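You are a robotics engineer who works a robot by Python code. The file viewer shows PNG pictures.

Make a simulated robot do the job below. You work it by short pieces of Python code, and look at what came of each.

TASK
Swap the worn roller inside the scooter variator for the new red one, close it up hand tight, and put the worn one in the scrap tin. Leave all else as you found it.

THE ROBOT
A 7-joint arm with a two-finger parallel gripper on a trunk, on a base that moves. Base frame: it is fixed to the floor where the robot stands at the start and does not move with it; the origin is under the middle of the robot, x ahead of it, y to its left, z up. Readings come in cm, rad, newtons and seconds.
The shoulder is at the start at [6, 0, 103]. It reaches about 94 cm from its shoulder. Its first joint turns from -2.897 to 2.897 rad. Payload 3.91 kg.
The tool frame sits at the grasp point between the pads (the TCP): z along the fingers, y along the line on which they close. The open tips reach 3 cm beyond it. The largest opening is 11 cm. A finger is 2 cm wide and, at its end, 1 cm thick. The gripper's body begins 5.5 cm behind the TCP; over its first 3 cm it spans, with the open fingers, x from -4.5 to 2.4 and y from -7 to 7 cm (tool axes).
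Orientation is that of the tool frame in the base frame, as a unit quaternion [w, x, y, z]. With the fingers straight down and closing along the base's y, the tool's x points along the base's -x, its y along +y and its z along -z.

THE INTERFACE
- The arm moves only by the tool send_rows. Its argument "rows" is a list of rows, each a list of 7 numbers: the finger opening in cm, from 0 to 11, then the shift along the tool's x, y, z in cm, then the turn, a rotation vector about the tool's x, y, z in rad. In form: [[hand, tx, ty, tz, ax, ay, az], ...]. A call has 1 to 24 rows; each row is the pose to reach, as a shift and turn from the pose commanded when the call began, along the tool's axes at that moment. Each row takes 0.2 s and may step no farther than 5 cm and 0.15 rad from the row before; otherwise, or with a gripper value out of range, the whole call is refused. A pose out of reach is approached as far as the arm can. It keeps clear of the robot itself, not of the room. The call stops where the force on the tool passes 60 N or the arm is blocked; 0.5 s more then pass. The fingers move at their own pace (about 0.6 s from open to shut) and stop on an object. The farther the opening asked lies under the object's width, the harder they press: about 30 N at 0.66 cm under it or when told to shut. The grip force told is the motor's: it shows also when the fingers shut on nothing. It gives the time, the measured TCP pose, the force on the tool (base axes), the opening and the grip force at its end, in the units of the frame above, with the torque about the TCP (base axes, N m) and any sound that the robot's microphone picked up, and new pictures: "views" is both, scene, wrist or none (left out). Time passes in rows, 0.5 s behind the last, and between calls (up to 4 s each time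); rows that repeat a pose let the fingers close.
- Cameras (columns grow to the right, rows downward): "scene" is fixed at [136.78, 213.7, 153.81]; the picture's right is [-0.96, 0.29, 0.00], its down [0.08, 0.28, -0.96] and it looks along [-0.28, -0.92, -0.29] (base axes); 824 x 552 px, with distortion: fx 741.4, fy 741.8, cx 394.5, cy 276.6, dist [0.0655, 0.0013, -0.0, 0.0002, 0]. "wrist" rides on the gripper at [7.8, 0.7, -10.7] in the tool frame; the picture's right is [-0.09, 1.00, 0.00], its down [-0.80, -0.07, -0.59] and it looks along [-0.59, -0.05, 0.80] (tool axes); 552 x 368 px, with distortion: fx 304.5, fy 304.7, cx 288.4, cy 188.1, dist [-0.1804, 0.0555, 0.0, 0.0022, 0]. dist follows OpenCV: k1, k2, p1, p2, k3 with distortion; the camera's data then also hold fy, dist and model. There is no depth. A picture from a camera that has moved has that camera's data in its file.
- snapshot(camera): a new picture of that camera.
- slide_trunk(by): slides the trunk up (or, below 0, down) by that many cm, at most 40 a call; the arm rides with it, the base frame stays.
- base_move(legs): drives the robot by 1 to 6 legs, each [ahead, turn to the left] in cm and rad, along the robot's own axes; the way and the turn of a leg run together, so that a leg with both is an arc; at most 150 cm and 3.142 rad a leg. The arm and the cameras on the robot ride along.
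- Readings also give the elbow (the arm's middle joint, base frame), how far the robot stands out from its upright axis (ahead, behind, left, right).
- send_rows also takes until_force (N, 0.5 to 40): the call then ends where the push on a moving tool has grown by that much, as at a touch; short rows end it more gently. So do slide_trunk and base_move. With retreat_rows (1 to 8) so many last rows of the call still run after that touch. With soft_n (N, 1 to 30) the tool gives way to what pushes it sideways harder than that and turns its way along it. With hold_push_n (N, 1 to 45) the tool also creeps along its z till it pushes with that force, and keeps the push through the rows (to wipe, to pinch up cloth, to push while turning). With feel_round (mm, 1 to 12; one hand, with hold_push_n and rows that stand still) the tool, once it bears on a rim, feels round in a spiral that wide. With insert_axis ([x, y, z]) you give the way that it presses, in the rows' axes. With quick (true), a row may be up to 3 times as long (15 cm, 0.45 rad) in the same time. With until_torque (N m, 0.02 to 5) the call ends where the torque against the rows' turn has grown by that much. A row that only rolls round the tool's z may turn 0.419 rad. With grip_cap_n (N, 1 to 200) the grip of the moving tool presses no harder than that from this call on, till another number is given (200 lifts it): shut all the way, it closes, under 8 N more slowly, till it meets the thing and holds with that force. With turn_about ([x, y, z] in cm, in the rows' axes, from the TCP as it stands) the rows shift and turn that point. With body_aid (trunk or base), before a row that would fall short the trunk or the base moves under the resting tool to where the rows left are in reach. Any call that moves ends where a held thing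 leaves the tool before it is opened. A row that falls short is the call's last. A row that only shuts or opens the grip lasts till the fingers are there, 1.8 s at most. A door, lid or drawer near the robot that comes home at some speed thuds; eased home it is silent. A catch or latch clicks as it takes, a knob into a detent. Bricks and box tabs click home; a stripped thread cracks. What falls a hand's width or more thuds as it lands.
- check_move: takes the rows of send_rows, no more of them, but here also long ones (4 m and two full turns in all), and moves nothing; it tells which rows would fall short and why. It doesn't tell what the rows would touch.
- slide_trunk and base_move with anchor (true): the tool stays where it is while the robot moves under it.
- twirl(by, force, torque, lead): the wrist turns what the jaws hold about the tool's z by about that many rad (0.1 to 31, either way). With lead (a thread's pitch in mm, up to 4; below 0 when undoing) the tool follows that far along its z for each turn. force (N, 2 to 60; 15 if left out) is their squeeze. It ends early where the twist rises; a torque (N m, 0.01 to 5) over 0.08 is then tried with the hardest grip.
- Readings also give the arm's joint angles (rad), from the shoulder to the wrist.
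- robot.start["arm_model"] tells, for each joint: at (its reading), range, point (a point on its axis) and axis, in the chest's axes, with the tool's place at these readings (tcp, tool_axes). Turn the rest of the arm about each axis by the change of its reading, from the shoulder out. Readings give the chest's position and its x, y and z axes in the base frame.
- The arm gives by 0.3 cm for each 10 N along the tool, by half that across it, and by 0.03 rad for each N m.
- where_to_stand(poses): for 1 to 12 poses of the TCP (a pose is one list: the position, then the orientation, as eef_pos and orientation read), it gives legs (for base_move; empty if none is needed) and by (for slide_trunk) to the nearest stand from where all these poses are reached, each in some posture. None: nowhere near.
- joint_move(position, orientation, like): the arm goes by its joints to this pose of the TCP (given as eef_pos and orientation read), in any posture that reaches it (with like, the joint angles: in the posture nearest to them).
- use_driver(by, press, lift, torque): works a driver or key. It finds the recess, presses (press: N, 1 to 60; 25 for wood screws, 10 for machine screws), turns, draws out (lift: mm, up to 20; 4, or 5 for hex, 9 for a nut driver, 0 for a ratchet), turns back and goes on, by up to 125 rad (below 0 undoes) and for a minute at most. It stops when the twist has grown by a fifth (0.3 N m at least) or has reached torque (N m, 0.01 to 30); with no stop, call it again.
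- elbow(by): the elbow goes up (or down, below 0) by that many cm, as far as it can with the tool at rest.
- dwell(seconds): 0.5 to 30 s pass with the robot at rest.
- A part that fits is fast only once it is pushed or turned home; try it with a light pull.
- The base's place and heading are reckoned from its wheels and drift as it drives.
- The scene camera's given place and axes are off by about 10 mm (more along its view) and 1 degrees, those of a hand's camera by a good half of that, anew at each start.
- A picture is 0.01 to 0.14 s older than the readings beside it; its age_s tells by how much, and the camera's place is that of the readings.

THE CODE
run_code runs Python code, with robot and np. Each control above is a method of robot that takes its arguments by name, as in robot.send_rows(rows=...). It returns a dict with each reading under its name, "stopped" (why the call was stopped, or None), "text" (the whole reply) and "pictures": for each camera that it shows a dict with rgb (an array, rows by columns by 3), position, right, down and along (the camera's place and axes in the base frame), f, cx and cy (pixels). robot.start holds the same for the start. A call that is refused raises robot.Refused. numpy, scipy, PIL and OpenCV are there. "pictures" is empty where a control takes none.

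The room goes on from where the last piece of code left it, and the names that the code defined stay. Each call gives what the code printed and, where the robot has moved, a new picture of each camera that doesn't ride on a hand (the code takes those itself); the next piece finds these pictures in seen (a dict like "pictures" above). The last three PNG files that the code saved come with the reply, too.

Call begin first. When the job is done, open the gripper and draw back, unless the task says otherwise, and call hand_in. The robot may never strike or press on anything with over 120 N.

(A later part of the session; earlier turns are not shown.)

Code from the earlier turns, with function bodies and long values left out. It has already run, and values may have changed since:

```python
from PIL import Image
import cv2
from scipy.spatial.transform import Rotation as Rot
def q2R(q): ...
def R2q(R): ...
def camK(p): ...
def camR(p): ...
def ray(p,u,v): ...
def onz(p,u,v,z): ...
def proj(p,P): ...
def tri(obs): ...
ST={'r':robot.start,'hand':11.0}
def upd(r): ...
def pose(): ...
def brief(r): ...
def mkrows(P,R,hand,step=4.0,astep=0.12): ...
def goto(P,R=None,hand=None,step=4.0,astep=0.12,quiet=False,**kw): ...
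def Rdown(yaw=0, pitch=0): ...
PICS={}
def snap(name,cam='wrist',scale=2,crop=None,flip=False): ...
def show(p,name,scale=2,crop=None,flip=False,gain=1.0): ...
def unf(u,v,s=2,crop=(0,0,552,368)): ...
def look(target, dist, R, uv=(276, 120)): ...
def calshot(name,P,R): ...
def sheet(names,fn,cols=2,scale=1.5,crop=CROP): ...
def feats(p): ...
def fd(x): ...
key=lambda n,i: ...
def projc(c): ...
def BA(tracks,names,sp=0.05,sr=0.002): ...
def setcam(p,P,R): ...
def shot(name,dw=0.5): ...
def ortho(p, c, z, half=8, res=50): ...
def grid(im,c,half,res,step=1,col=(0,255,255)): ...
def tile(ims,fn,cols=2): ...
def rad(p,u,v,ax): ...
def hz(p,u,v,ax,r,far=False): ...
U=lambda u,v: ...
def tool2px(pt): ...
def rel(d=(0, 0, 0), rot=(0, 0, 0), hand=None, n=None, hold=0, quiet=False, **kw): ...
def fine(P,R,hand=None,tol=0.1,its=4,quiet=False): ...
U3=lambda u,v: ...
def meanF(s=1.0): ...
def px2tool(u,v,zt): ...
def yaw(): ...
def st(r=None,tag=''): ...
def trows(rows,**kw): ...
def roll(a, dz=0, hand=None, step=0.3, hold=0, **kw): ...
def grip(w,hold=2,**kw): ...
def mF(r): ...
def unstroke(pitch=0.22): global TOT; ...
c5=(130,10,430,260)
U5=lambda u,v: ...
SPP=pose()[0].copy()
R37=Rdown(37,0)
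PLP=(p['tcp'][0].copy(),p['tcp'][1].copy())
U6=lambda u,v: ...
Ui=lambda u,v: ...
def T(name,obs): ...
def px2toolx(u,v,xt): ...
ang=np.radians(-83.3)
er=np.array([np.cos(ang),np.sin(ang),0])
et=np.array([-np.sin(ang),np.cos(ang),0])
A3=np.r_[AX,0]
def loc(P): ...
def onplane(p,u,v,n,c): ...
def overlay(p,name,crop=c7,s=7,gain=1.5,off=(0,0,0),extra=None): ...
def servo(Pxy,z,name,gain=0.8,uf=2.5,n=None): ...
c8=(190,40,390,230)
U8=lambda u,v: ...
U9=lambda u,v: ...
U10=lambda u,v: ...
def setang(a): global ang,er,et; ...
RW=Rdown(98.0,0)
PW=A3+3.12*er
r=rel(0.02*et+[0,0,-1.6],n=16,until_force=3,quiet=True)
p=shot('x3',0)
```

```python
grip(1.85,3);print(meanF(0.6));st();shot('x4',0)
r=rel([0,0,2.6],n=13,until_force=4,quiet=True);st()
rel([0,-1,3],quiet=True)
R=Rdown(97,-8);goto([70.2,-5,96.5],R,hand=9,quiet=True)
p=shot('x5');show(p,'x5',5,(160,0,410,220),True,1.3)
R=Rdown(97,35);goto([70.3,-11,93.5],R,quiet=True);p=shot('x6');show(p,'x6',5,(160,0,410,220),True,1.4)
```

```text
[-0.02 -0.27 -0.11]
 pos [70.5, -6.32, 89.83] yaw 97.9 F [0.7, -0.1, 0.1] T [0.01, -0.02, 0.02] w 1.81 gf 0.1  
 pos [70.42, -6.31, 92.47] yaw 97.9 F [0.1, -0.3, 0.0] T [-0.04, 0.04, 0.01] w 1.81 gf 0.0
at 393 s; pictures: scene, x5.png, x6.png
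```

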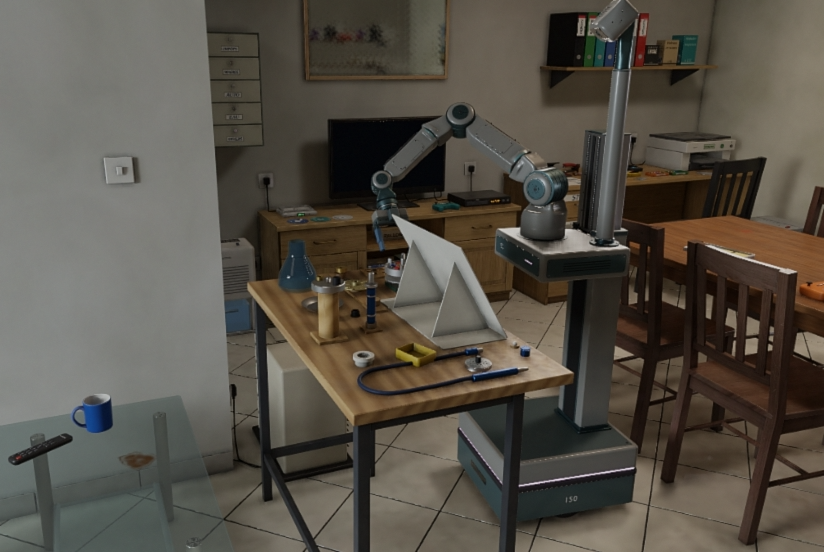

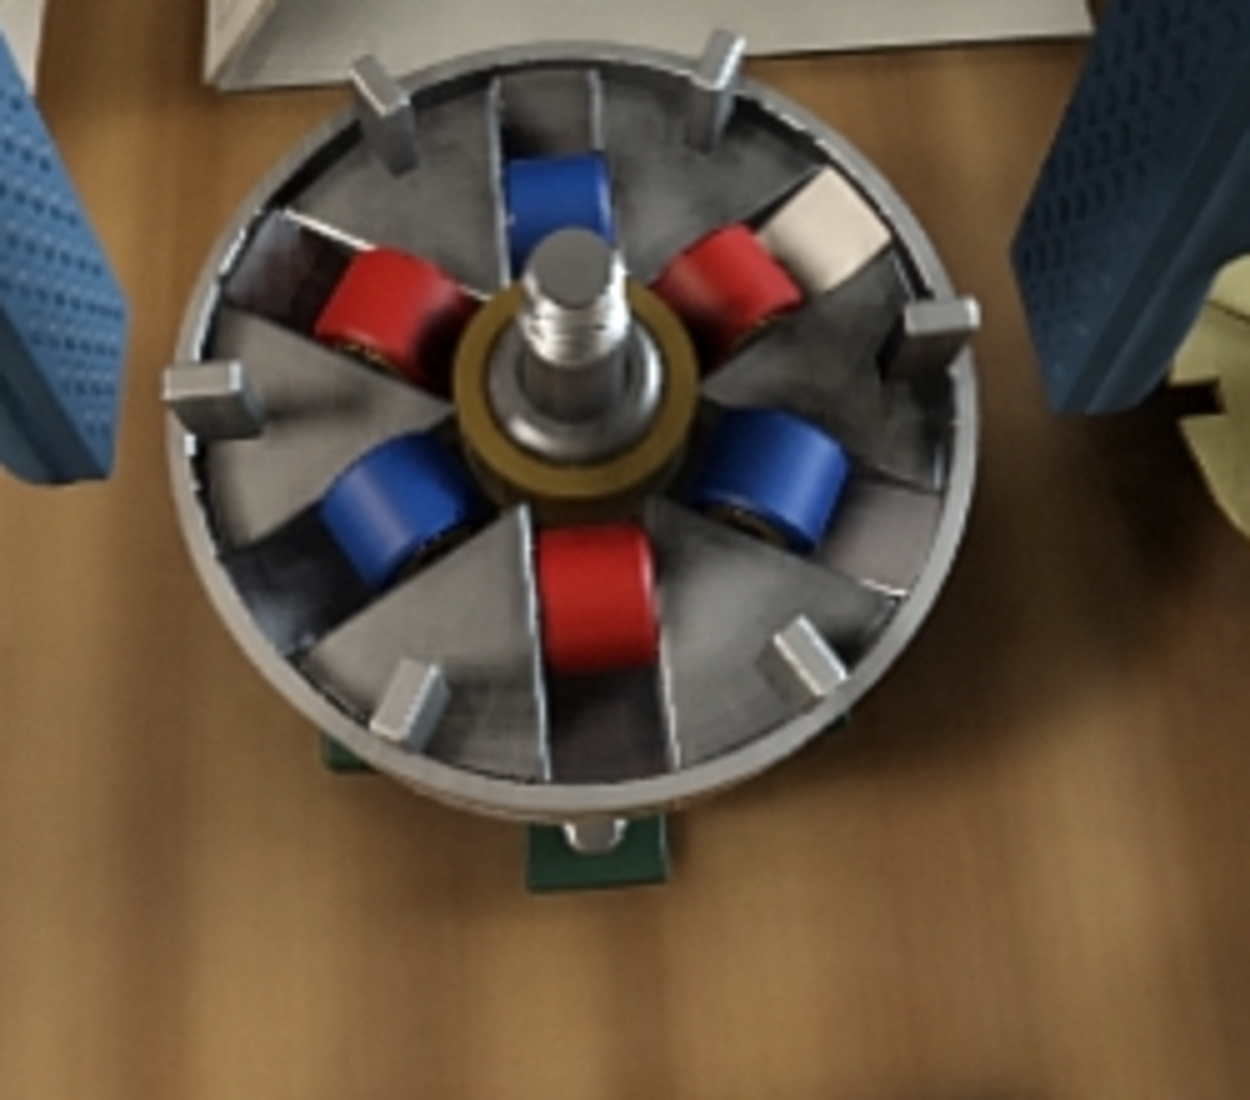

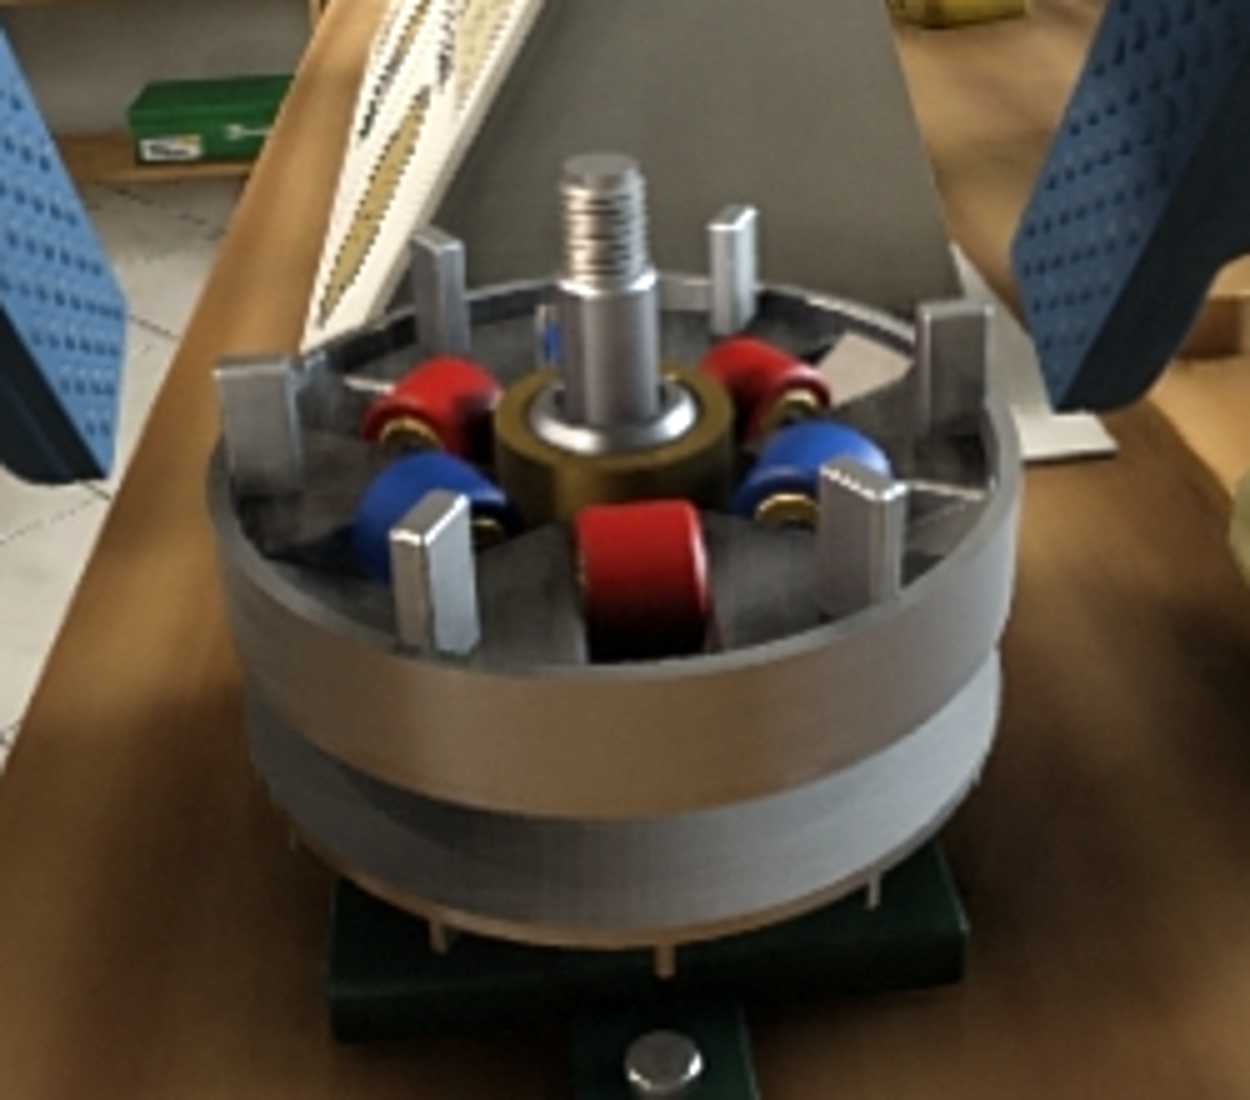

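```python
cx5=(160,0,410,220);p=PICS['x5']
pp=np.array([onz(p,*unf(u,v,5,cx5),88.65) for u,v in [(377,83),(720,60),(940,313),(810,655),(408,698),(205,381)]])
cc=pp.mean(0);aa=np.degrees(np.arctan2(pp[:,1]-cc[1],pp[:,0]-cc[0]));print(cc,aa%60,np.hypot(*(pp-cc)[:,:2].T))
p=PICS['q3'];pp=np.array([onz(p,*U5(u,v),88.65) for u,v in [(128,461),(940,402),(822,769),(335,815)]]);cc=onz(p,*U5(547,425),88.85)
print('before',cc,np.degrees(np.arctan2(pp[:,1]-cc[1],pp[:,0]-cc[0]))%60)
goto([72,-11,98],Rdown(70,10),quiet=True)
goto([85,-6,96],R37,hand=4.3,quiet=True)
goto([85.9,-1.0,90],R37,quiet=True,step=2)
r,F=servo(PLP[0],88.0,'y1',uf=3,n=5);r,F=servo(PLP[0],86.9,'y1',uf=3)
show(PICS['y1'],'y1',4,c5,True,1.3)
```

```text
[70.02  -3.379 88.65 ] [8.67  8.291 8.915 8.435 8.856 8.839] [5.152 5.097 5.095 5.095 5.12  5.081]
before [70.09  -3.207 88.85 ] [7.448 7.317 7.824 7.016]
y1 [-0.1  15.99 88.34] [85.82 -0.99 88.34] yaw 37.5 [-0.18 -0.11 -0.11] None
y1 [-0.12 16.09 86.95] [85.92 -0.95 86.95] yaw 37.5 [-0.52  0.02 -0.13] None
at 406 s; pictures: scene, y1.png
```

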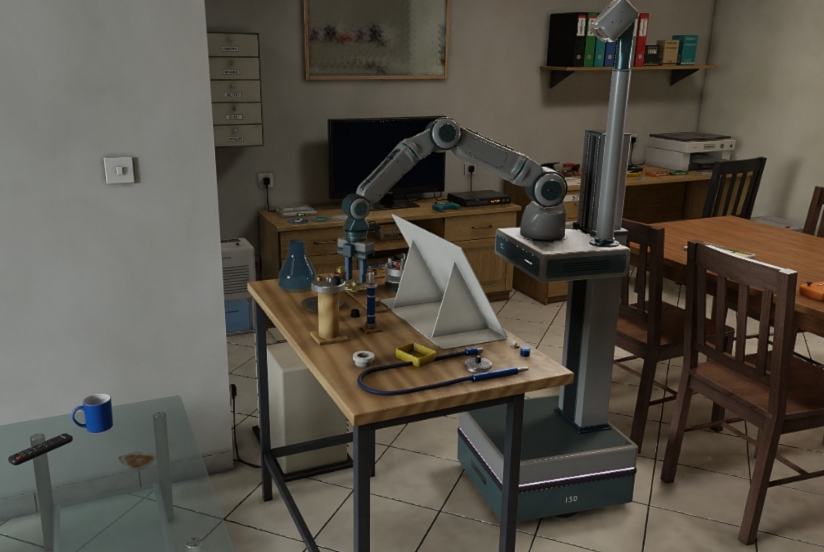

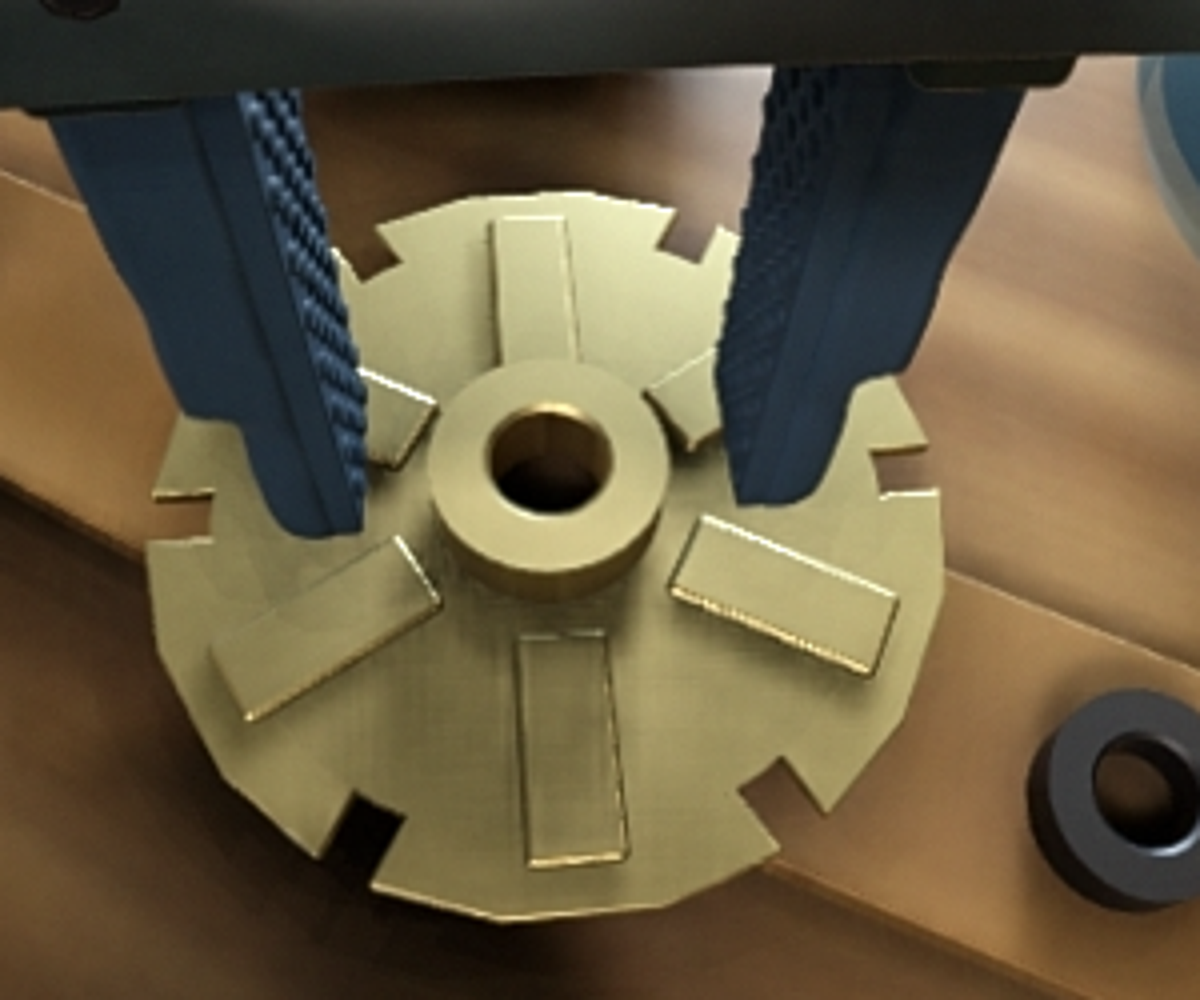

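```python
r=rel([0.0,0.0,-0.78],n=8,until_force=3,quiet=True);print(meanF(0.6));st()
grip(0,3,grip_cap_n=10);print(meanF(0.6));grip(0,3,grip_cap_n=30);print(meanF(0.6));st()
p=shot('y2',0);print(p['tcp'][0])
r=rel([0,0,2],n=10,quiet=True);print(meanF());p=shot('y3',0);st()
show(p,'y3',4,c5,True,1.3)
a=cv2.cvtColor(PICS['y3']['rgb'],cv2.COLOR_RGB2GRAY);b=cv2.cvtColor(PICS['q4']['rgb'],cv2.COLOR_RGB2GRAY)
Image.fromarray(np.dstack([a,b,b])).crop(c5).resize((1200,1000),Image.BICUBIC).rotate(180).save('cmp.png')
```

```text
[-0.02  0.02  0.99]
 pos [86.0, -1.19, 86.02] yaw 37.5 F [0.3, 0.7, 0.9] T [0.01, 0.02, 0.02] w 4.29 gf 0.2  
[-0.07 -0.32  0.23]
[-0.19 -0.12  0.74]
 pos [86.01, -1.16, 86.02] yaw 37.4 F [-0.3, 0.3, 0.1] T [-0.03, -0.01, 0.01] w 2.89 gf 29.1  
[85.978 -1.116 86.076]
[-0.13 -0.13 -1.51]
 pos [85.97, -0.89, 88.06] yaw 37.4 F [-1.3, 0.9, -1.5] T [0.04, -0.01, 0.04] w 2.89 gf 28.6
at 416 s; pictures: scene, y3.png, cmp.png
```

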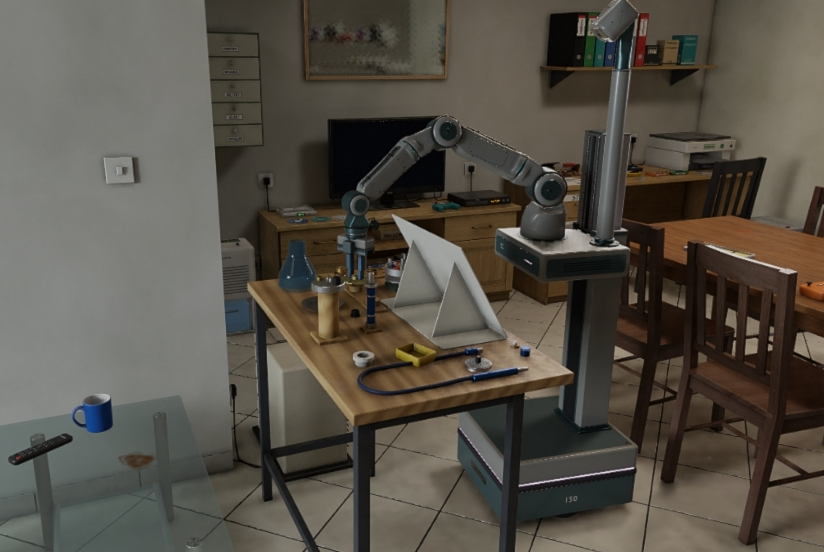

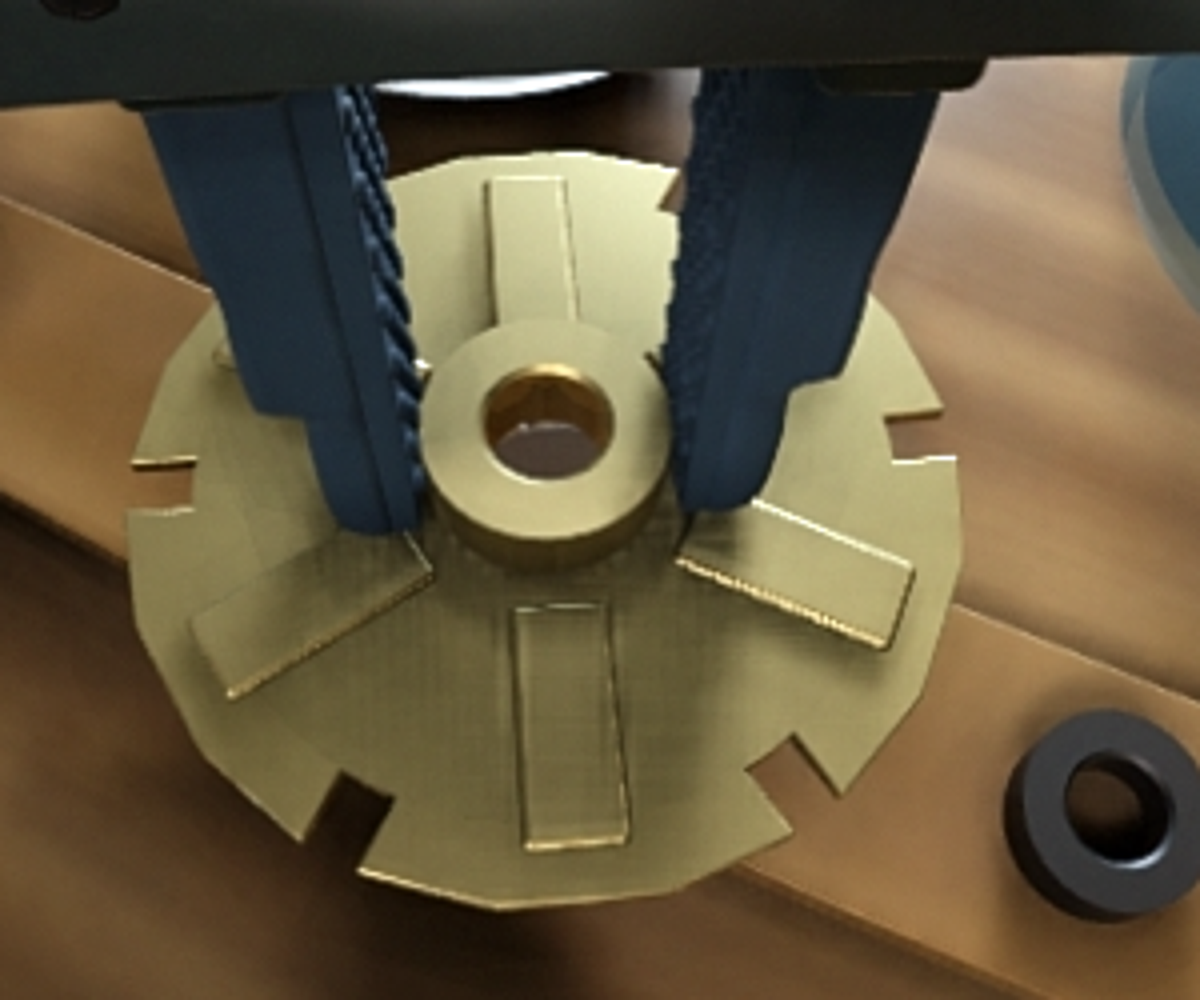

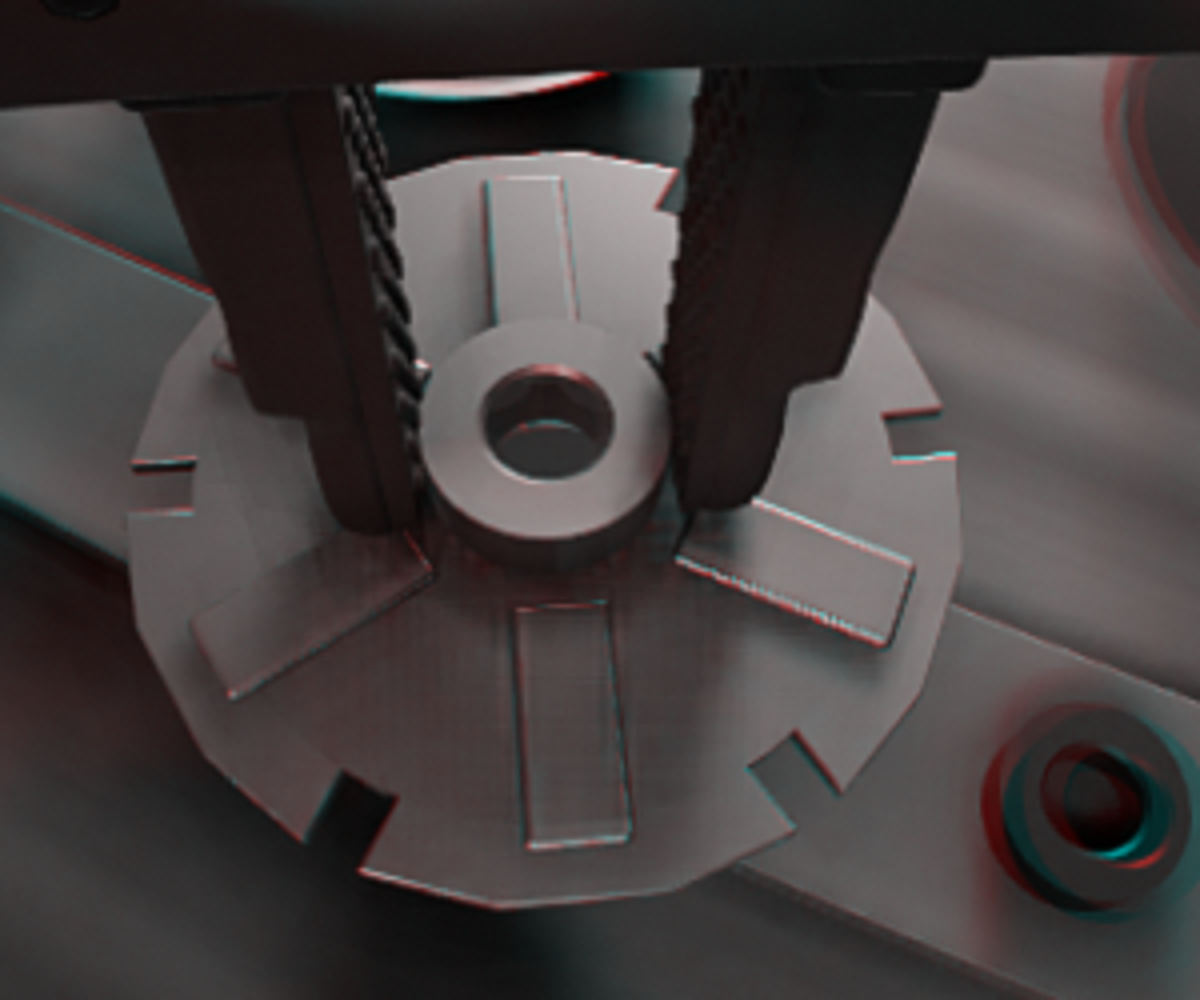

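```python
RP=Rdown(38.25,0);PP=np.array([70.0,-3.30,0])
goto([85.5,-2,91],RP,step=2,quiet=True);goto([85,-6,97.5],RP,step=2,quiet=True);goto([72,-6,97.5],RP,step=2,quiet=True)
goto(PP+[0,0,97],RP,step=1,quiet=True)
r,F=servo(PP,95.9,'z1',uf=3,n=5);r,F=servo(PP,95.1,'z1',uf=3,gain=0.7)
print(Rot.from_matrix(PICS['z1']['tcp'][1]@RP.T).as_rotvec())
overlay(PICS['z1'],'z1',crop=(170,0,410,230),s=5,gain=1.3)
```

```text
z1 [ 0.15 -0.03 95.84] [69.99 -3.47 95.84] yaw 38.3 [ 0.13  0.01 -1.46] None
z1 [-0.   -0.05 95.05] [69.95 -3.32 95.05] yaw 38.3 [ 0.36 -0.3  -1.75] None
[ 0.003 -0.001 -0.001]
at 427 s; pictures: scene, z1.png
```

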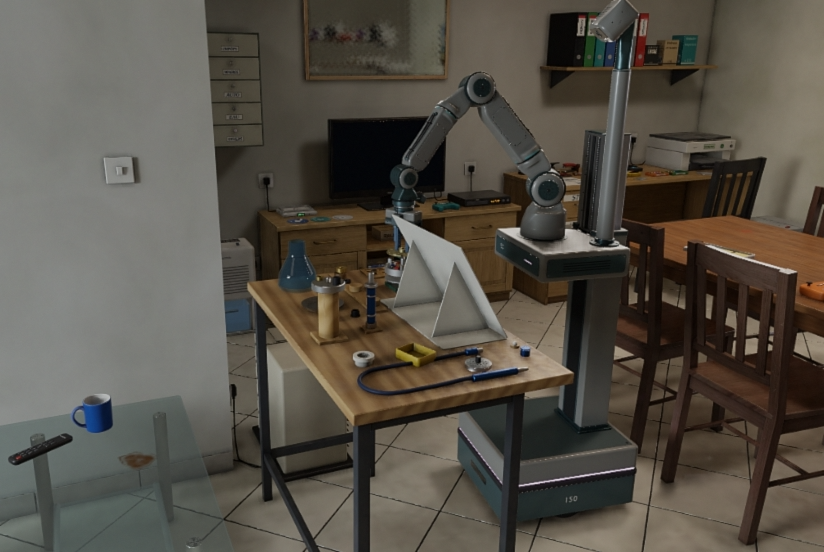

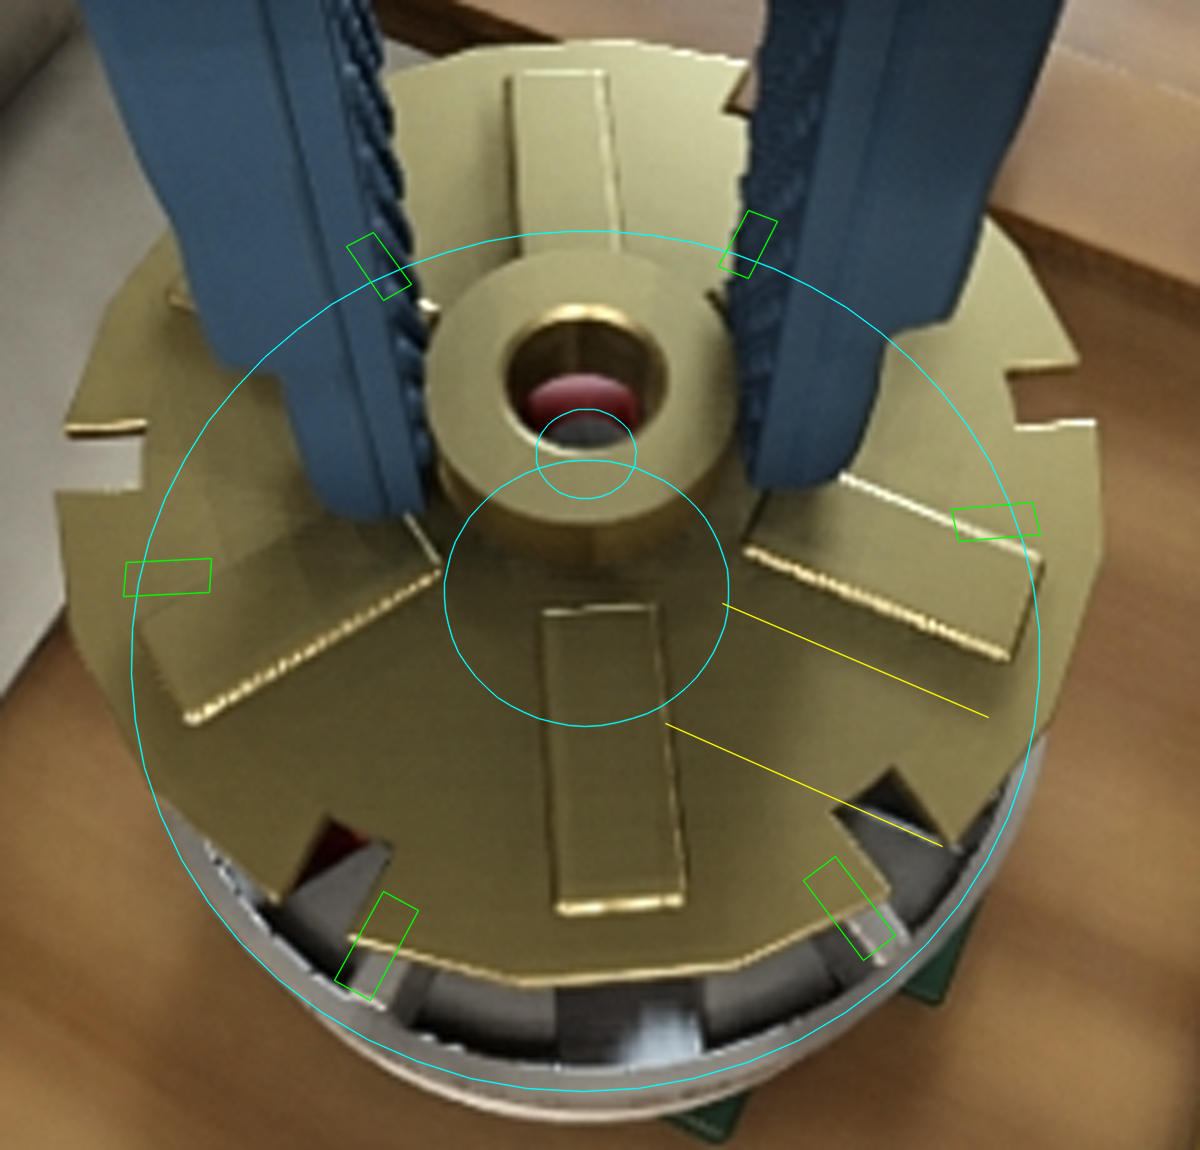

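```python
for k in range(3):
    r=rel([0.0,0,-0.9 if k<2 else -0.75],n=8,until_force=4,quiet=True);F=meanF(0.6);p=shot('z2',0);print(p['tcp'][0],F,ST['r']['wrist_torque'],r['stopped'])
    if r['stopped']: break
show(p,'z2',5,(170,0,410,230),True,1.3)
```

```text
[70.007 -3.368 94.101] [ 0.25 -0.34 -1.84] [0.01, 0.0, 0.0] None
[69.895 -3.295 93.283] [-0.14 -0.15 -1.57] [0.0, -0.01, -0.05] None
[69.992 -3.309 92.414] [-0.22  0.46 -2.04] [0.01, -0.01, -0.03] None
at 434 s; pictures: scene, z2.png
```

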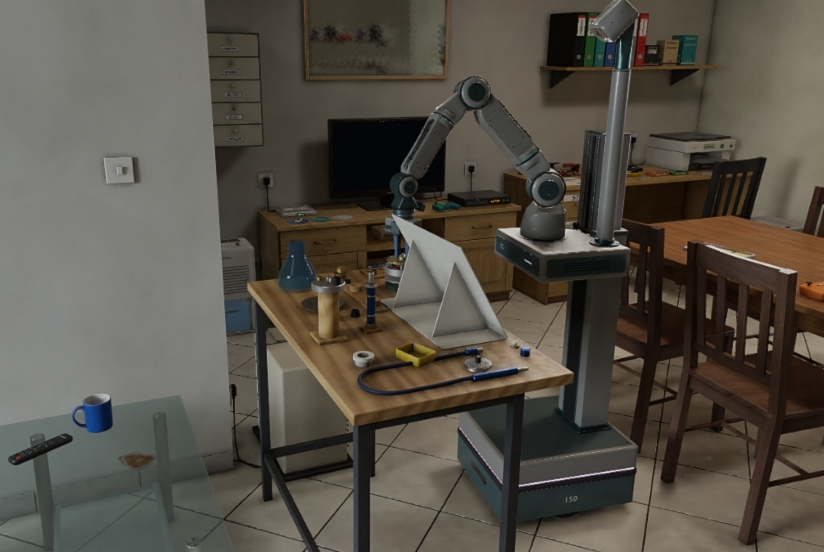

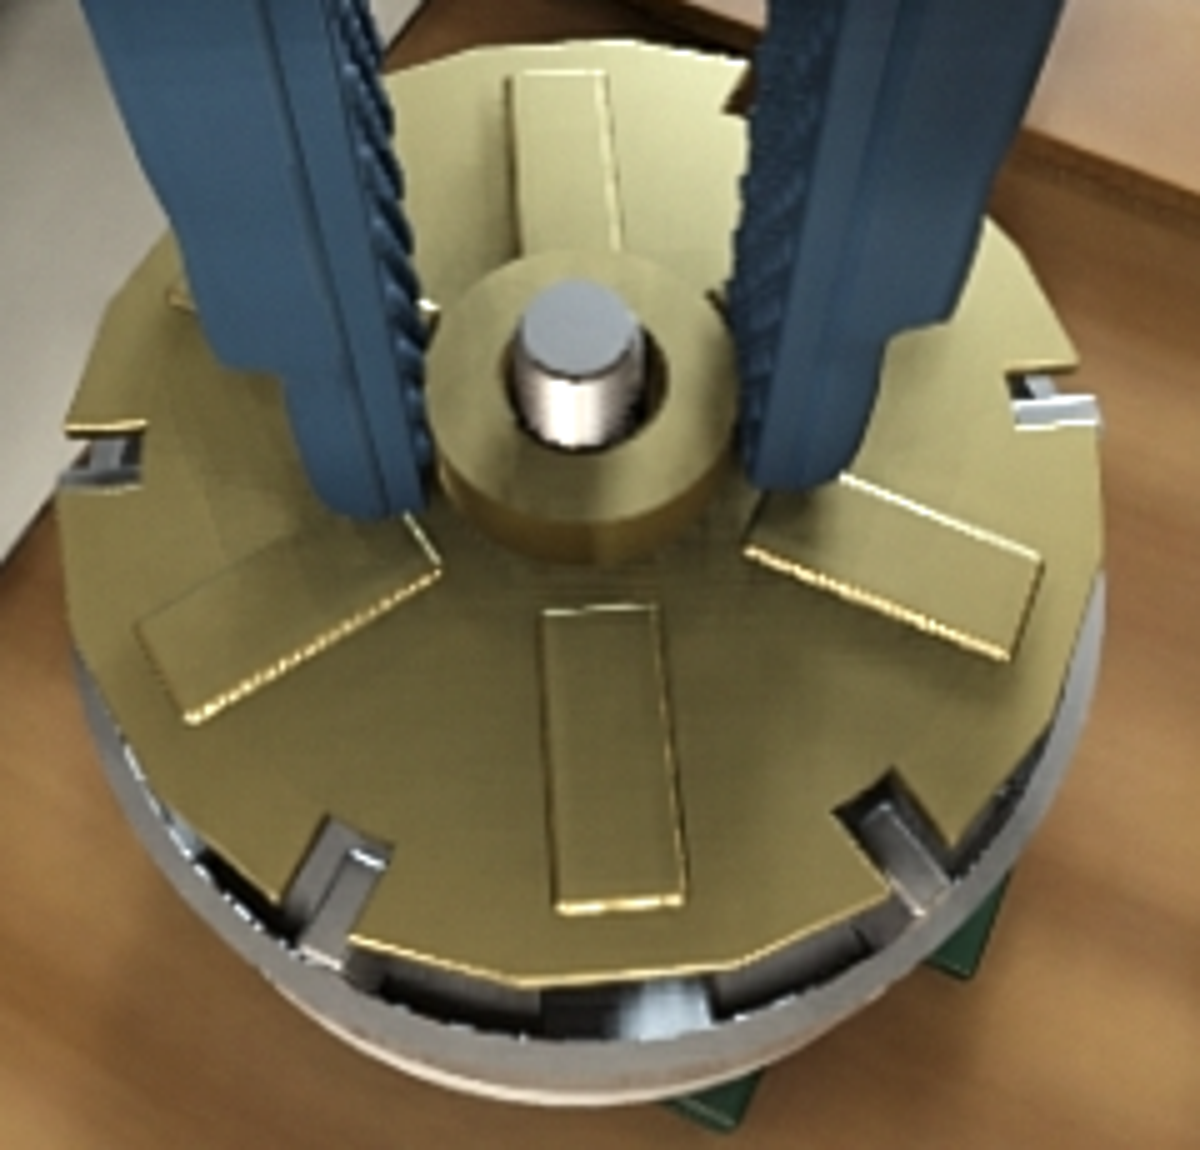

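```python
r=rel([0,0,-1.7],n=17,until_force=5,quiet=True);F=meanF(0.6);p=shot('z3',0);print(p['tcp'][0],F,ST['r']['wrist_torque'],r['stopped'])
show(p,'z3',4,c5,True,1.3)
```

```text
[69.997 -3.311 91.031] [-0.06  0.14  0.38] [-0.05, -0.01, -0.01] stopped in row 17: the force on the tool changed by as much as was asked; the commanded pose now lies on the row's line, as far along as the tool got
at 439 s; pictures: scene, z3.png
```

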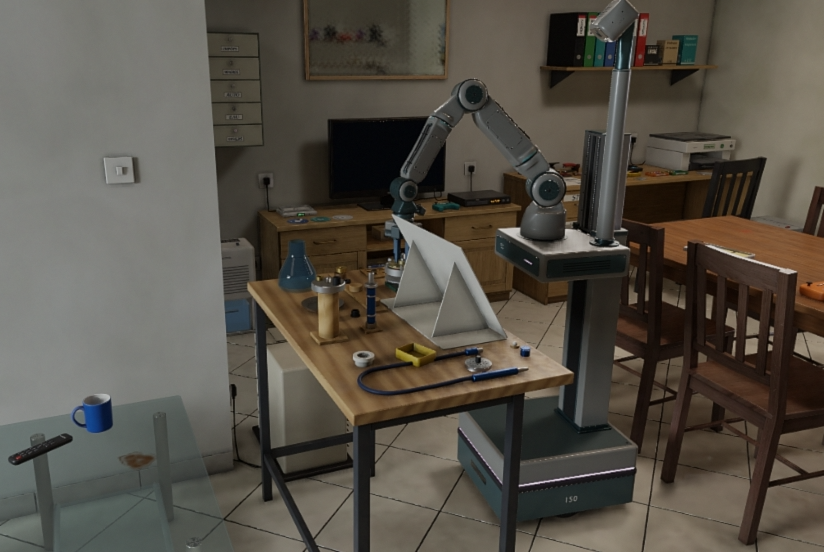

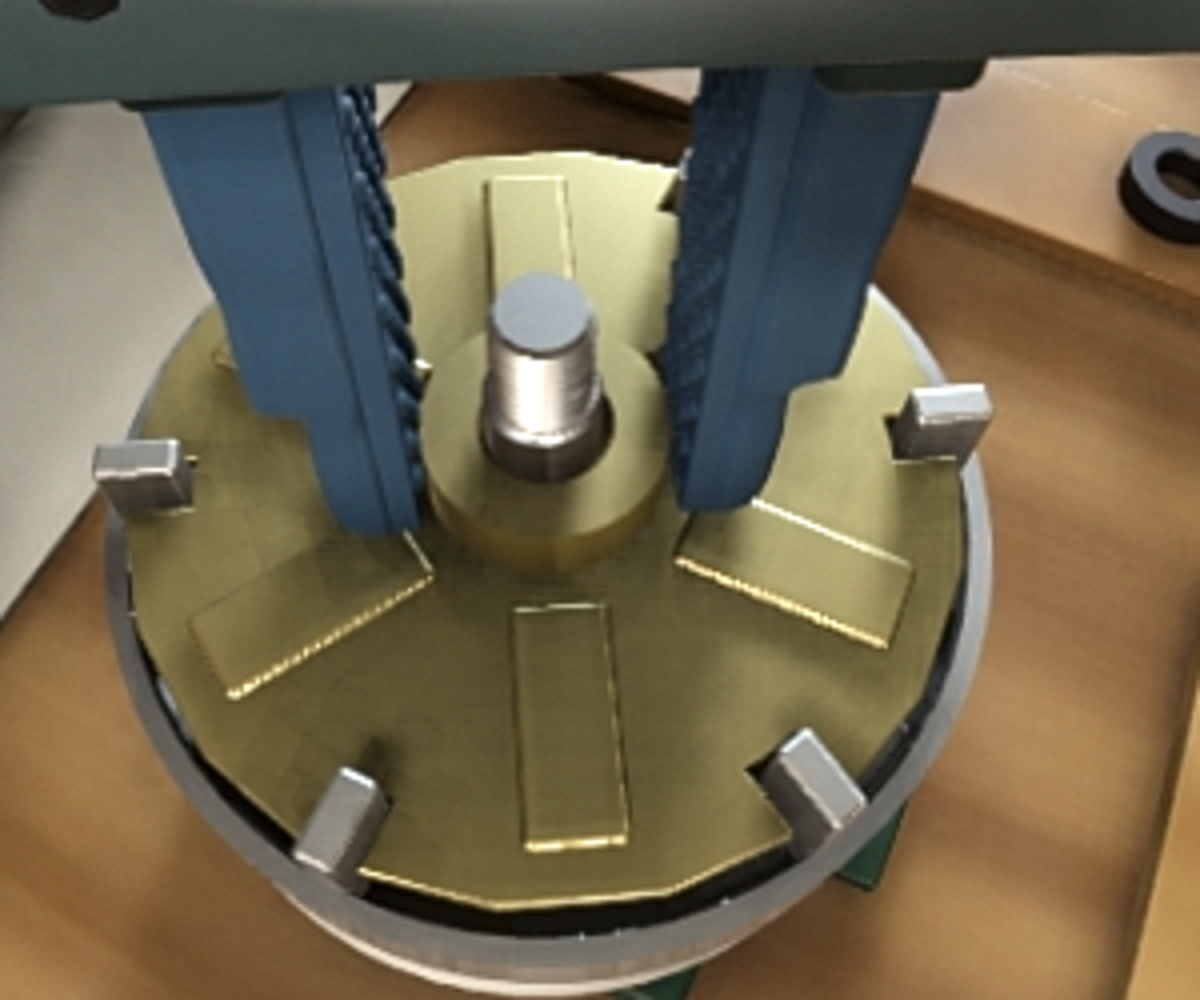

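```python
grip(4.2,3);r=rel([0,0,5.5],n=10,until_force=5,quiet=True);st();shot('z4')
R97=Rdown(97,0)
goto([78,-9,97],Rdown(70,0),quiet=True);goto([87,-9.8,90],R97,quiet=True)
SPC=onz(PICS['p5'],*unf(288,232,3,(170,40,390,230)),81.9);print(SPC,SPP,PICS['p5']['tcp'][0])
r,F=servo(SPC,86.2,'u1',uf=3,n=6)
p=PICS['u1'];show(p,'u1',5,c8,True,1.8)
```

```text
pos [70.03, -3.18, 96.64] yaw 38.3 F [1.2, 0.8, 0.7] T [0.01, 0.0, 0.02] w 4.24 gf 0.1  
[87.02  -9.833 81.9  ] [87.09 -9.78 84.27] [87.068 -9.876 84.224]
u1 [ 8.78 16.1  86.11] [87.17 -9.76 86.11] yaw 96.8 [-0.19  0.05 -0.12] None
at 449 s; pictures: scene, u1.png
```

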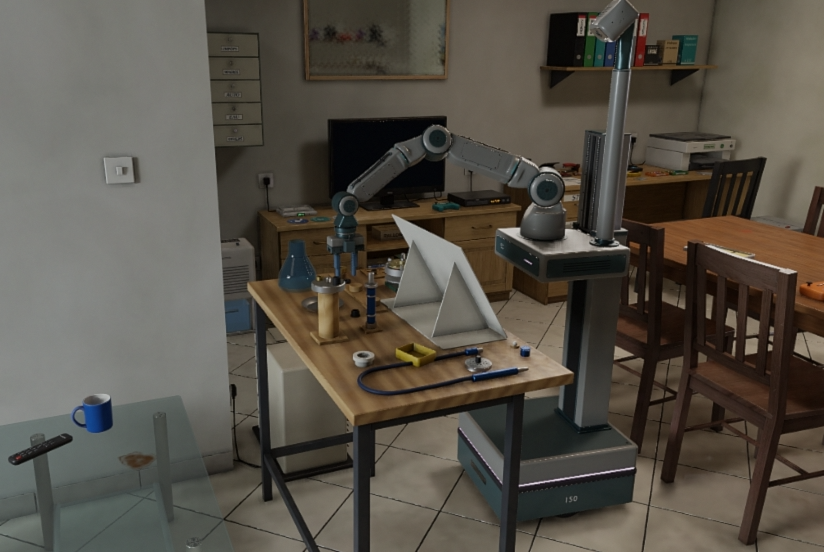

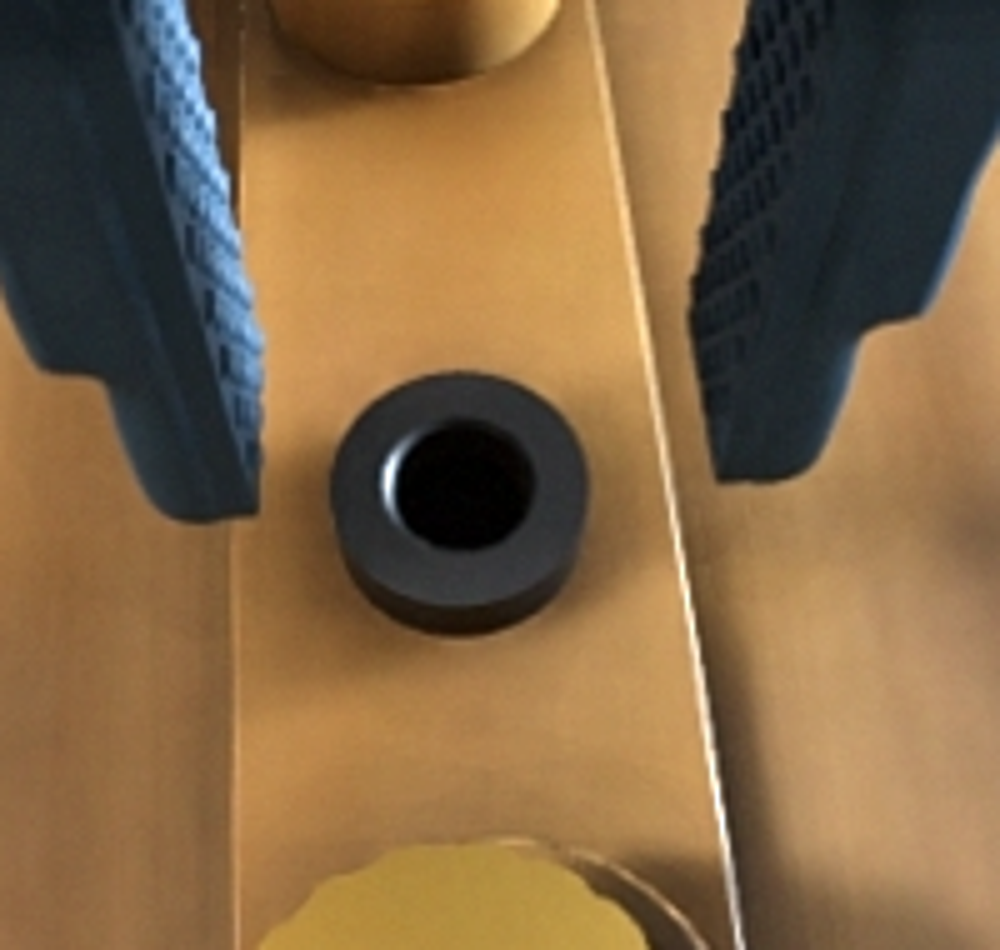

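```python
SPC=onz(p,*U9(459,483),81.9);print(SPC)
r,F=servo(SPC,84.9,'u2',uf=3,n=6);r,F=servo(SPC,84.2,'u2',uf=3,gain=0.6)
grip(0,3,grip_cap_n=12);print(meanF(0.6));st();shot('u3',0)
rel([0,0,4],n=6,quiet=True);goto([84,-9,97],R97,step=2,quiet=True);goto([72,-6,97],Rdown(50,0),step=2,quiet=True)
goto(PP+[0,0,97],R37,step=1.5,quiet=True)
r,F=servo(PP,96,'u4',uf=3,n=5);r,F=servo(PP,95.1,'u4',uf=3,gain=0.7)
overlay(PICS['u4'],'u4',crop=(190,40,390,230),s=6,gain=1.4)
```

```text
[86.905 -9.856 81.9  ]
u2 [ 8.76 16.06 85.03] [87.13 -9.75 85.03] yaw 96.8 [-0.05 -0.06  0.08] None
u2 [ 9.05 15.74 84.09] [ 86.84 -10.08  84.09] yaw 96.8 [-0.49  0.17  0.04] None
[-0.12 -0.1   0.22]
 pos [86.92, -10.02, 84.07] yaw 96.8 F [-0.5, 0.5, 1.7] T [0.03, 0.0, 0.02] w 2.72 gf 10.7  
u4 [-0.01  0.15 96.03] [70.14 -3.28 96.03] yaw 37.1 [ 0.09  0.26 -0.5 ] None
u4 [-0.15  0.03 95.08] [70.01 -3.16 95.08] yaw 37.1 [ 0.2   0.05 -0.43] None
at 468 s; pictures: scene, u4.png
```

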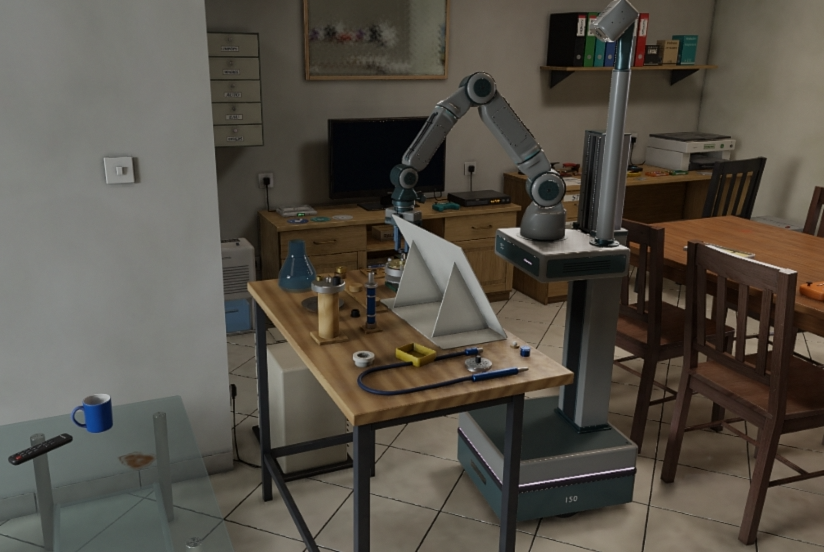

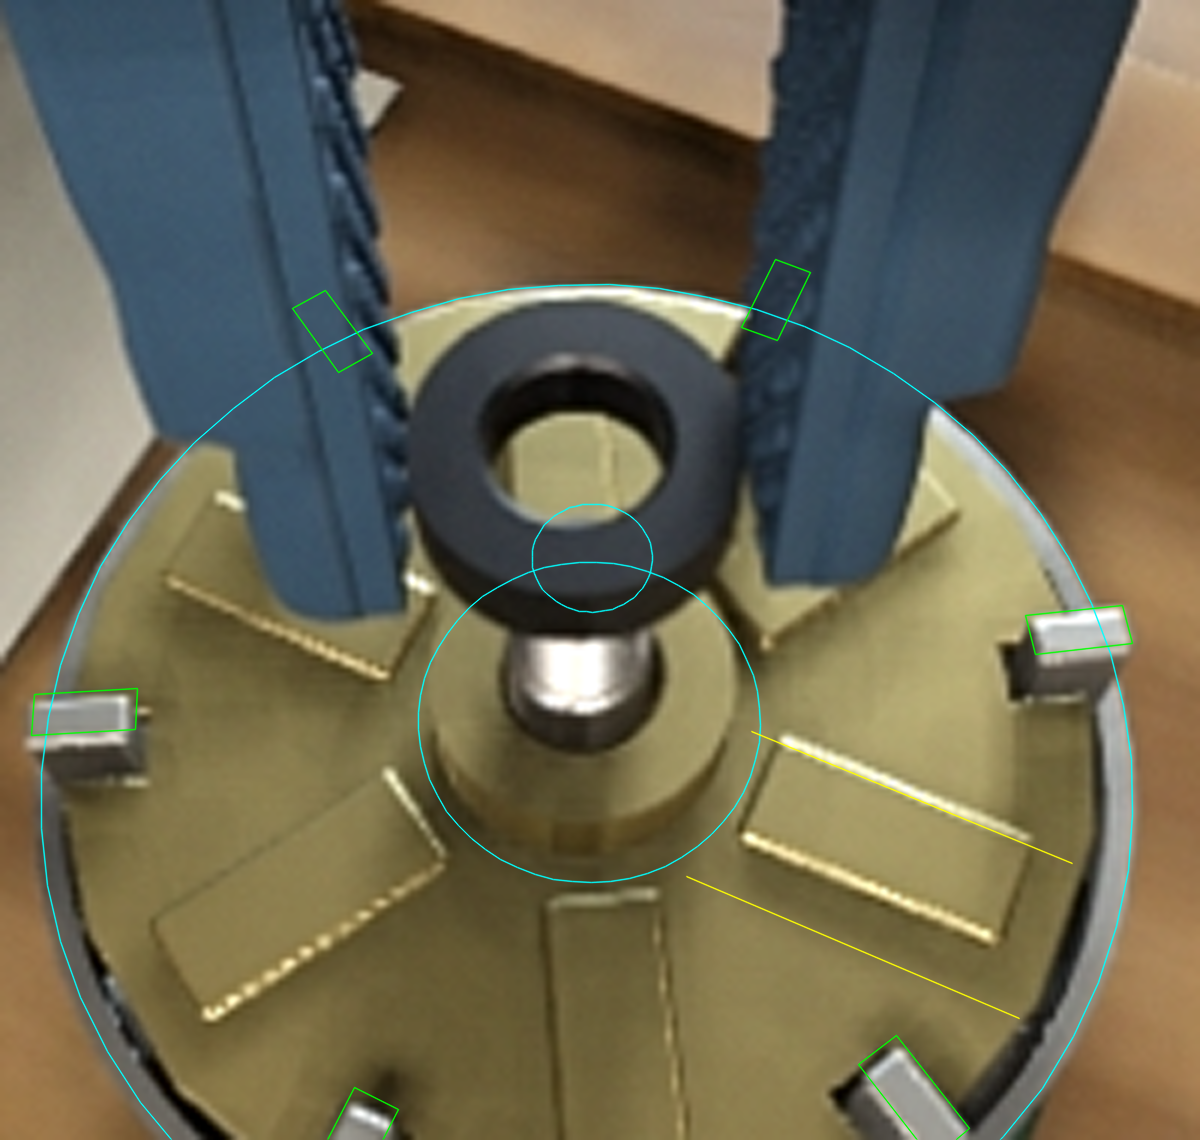

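```python
p=PICS['u4'];U11=lambda u,v:unf(u,v,6,c8)
a=px2tool(*U11(577,439),2.2);b=px2tool(*U11(580,676),p['tcp'][0][2]-88.85);print(a,b)
d=p['tcp'][1]@np.r_[(b-a)[:2],0];print(d)
rel(d+[0,0,-0.2],hold=1,quiet=True)
for k in range(3):
    r=rel([0.0,0,-1.05],n=9,until_force=3.5,quiet=True);F=meanF(0.6);p=shot('u5',0);print(p['tcp'][0],F,r['stopped'])
    if r['stopped']: break
show(p,'u5',4,c5,True,1.4)
```

```text
[-0.201  0.013  2.2  ] [0.164 0.026 6.232]
[-0.299 -0.21   0.   ]
[69.723 -3.53  93.706] [-0.05 -0.23 -0.44] None
[69.826 -3.413 92.893] [-0.09  0.03 -0.1 ] stopped in row 9: the force on the tool changed by as much as was asked; the commanded pose now lies on the row's line, as far along as the tool got
at 475 s; pictures: scene, u5.png
```

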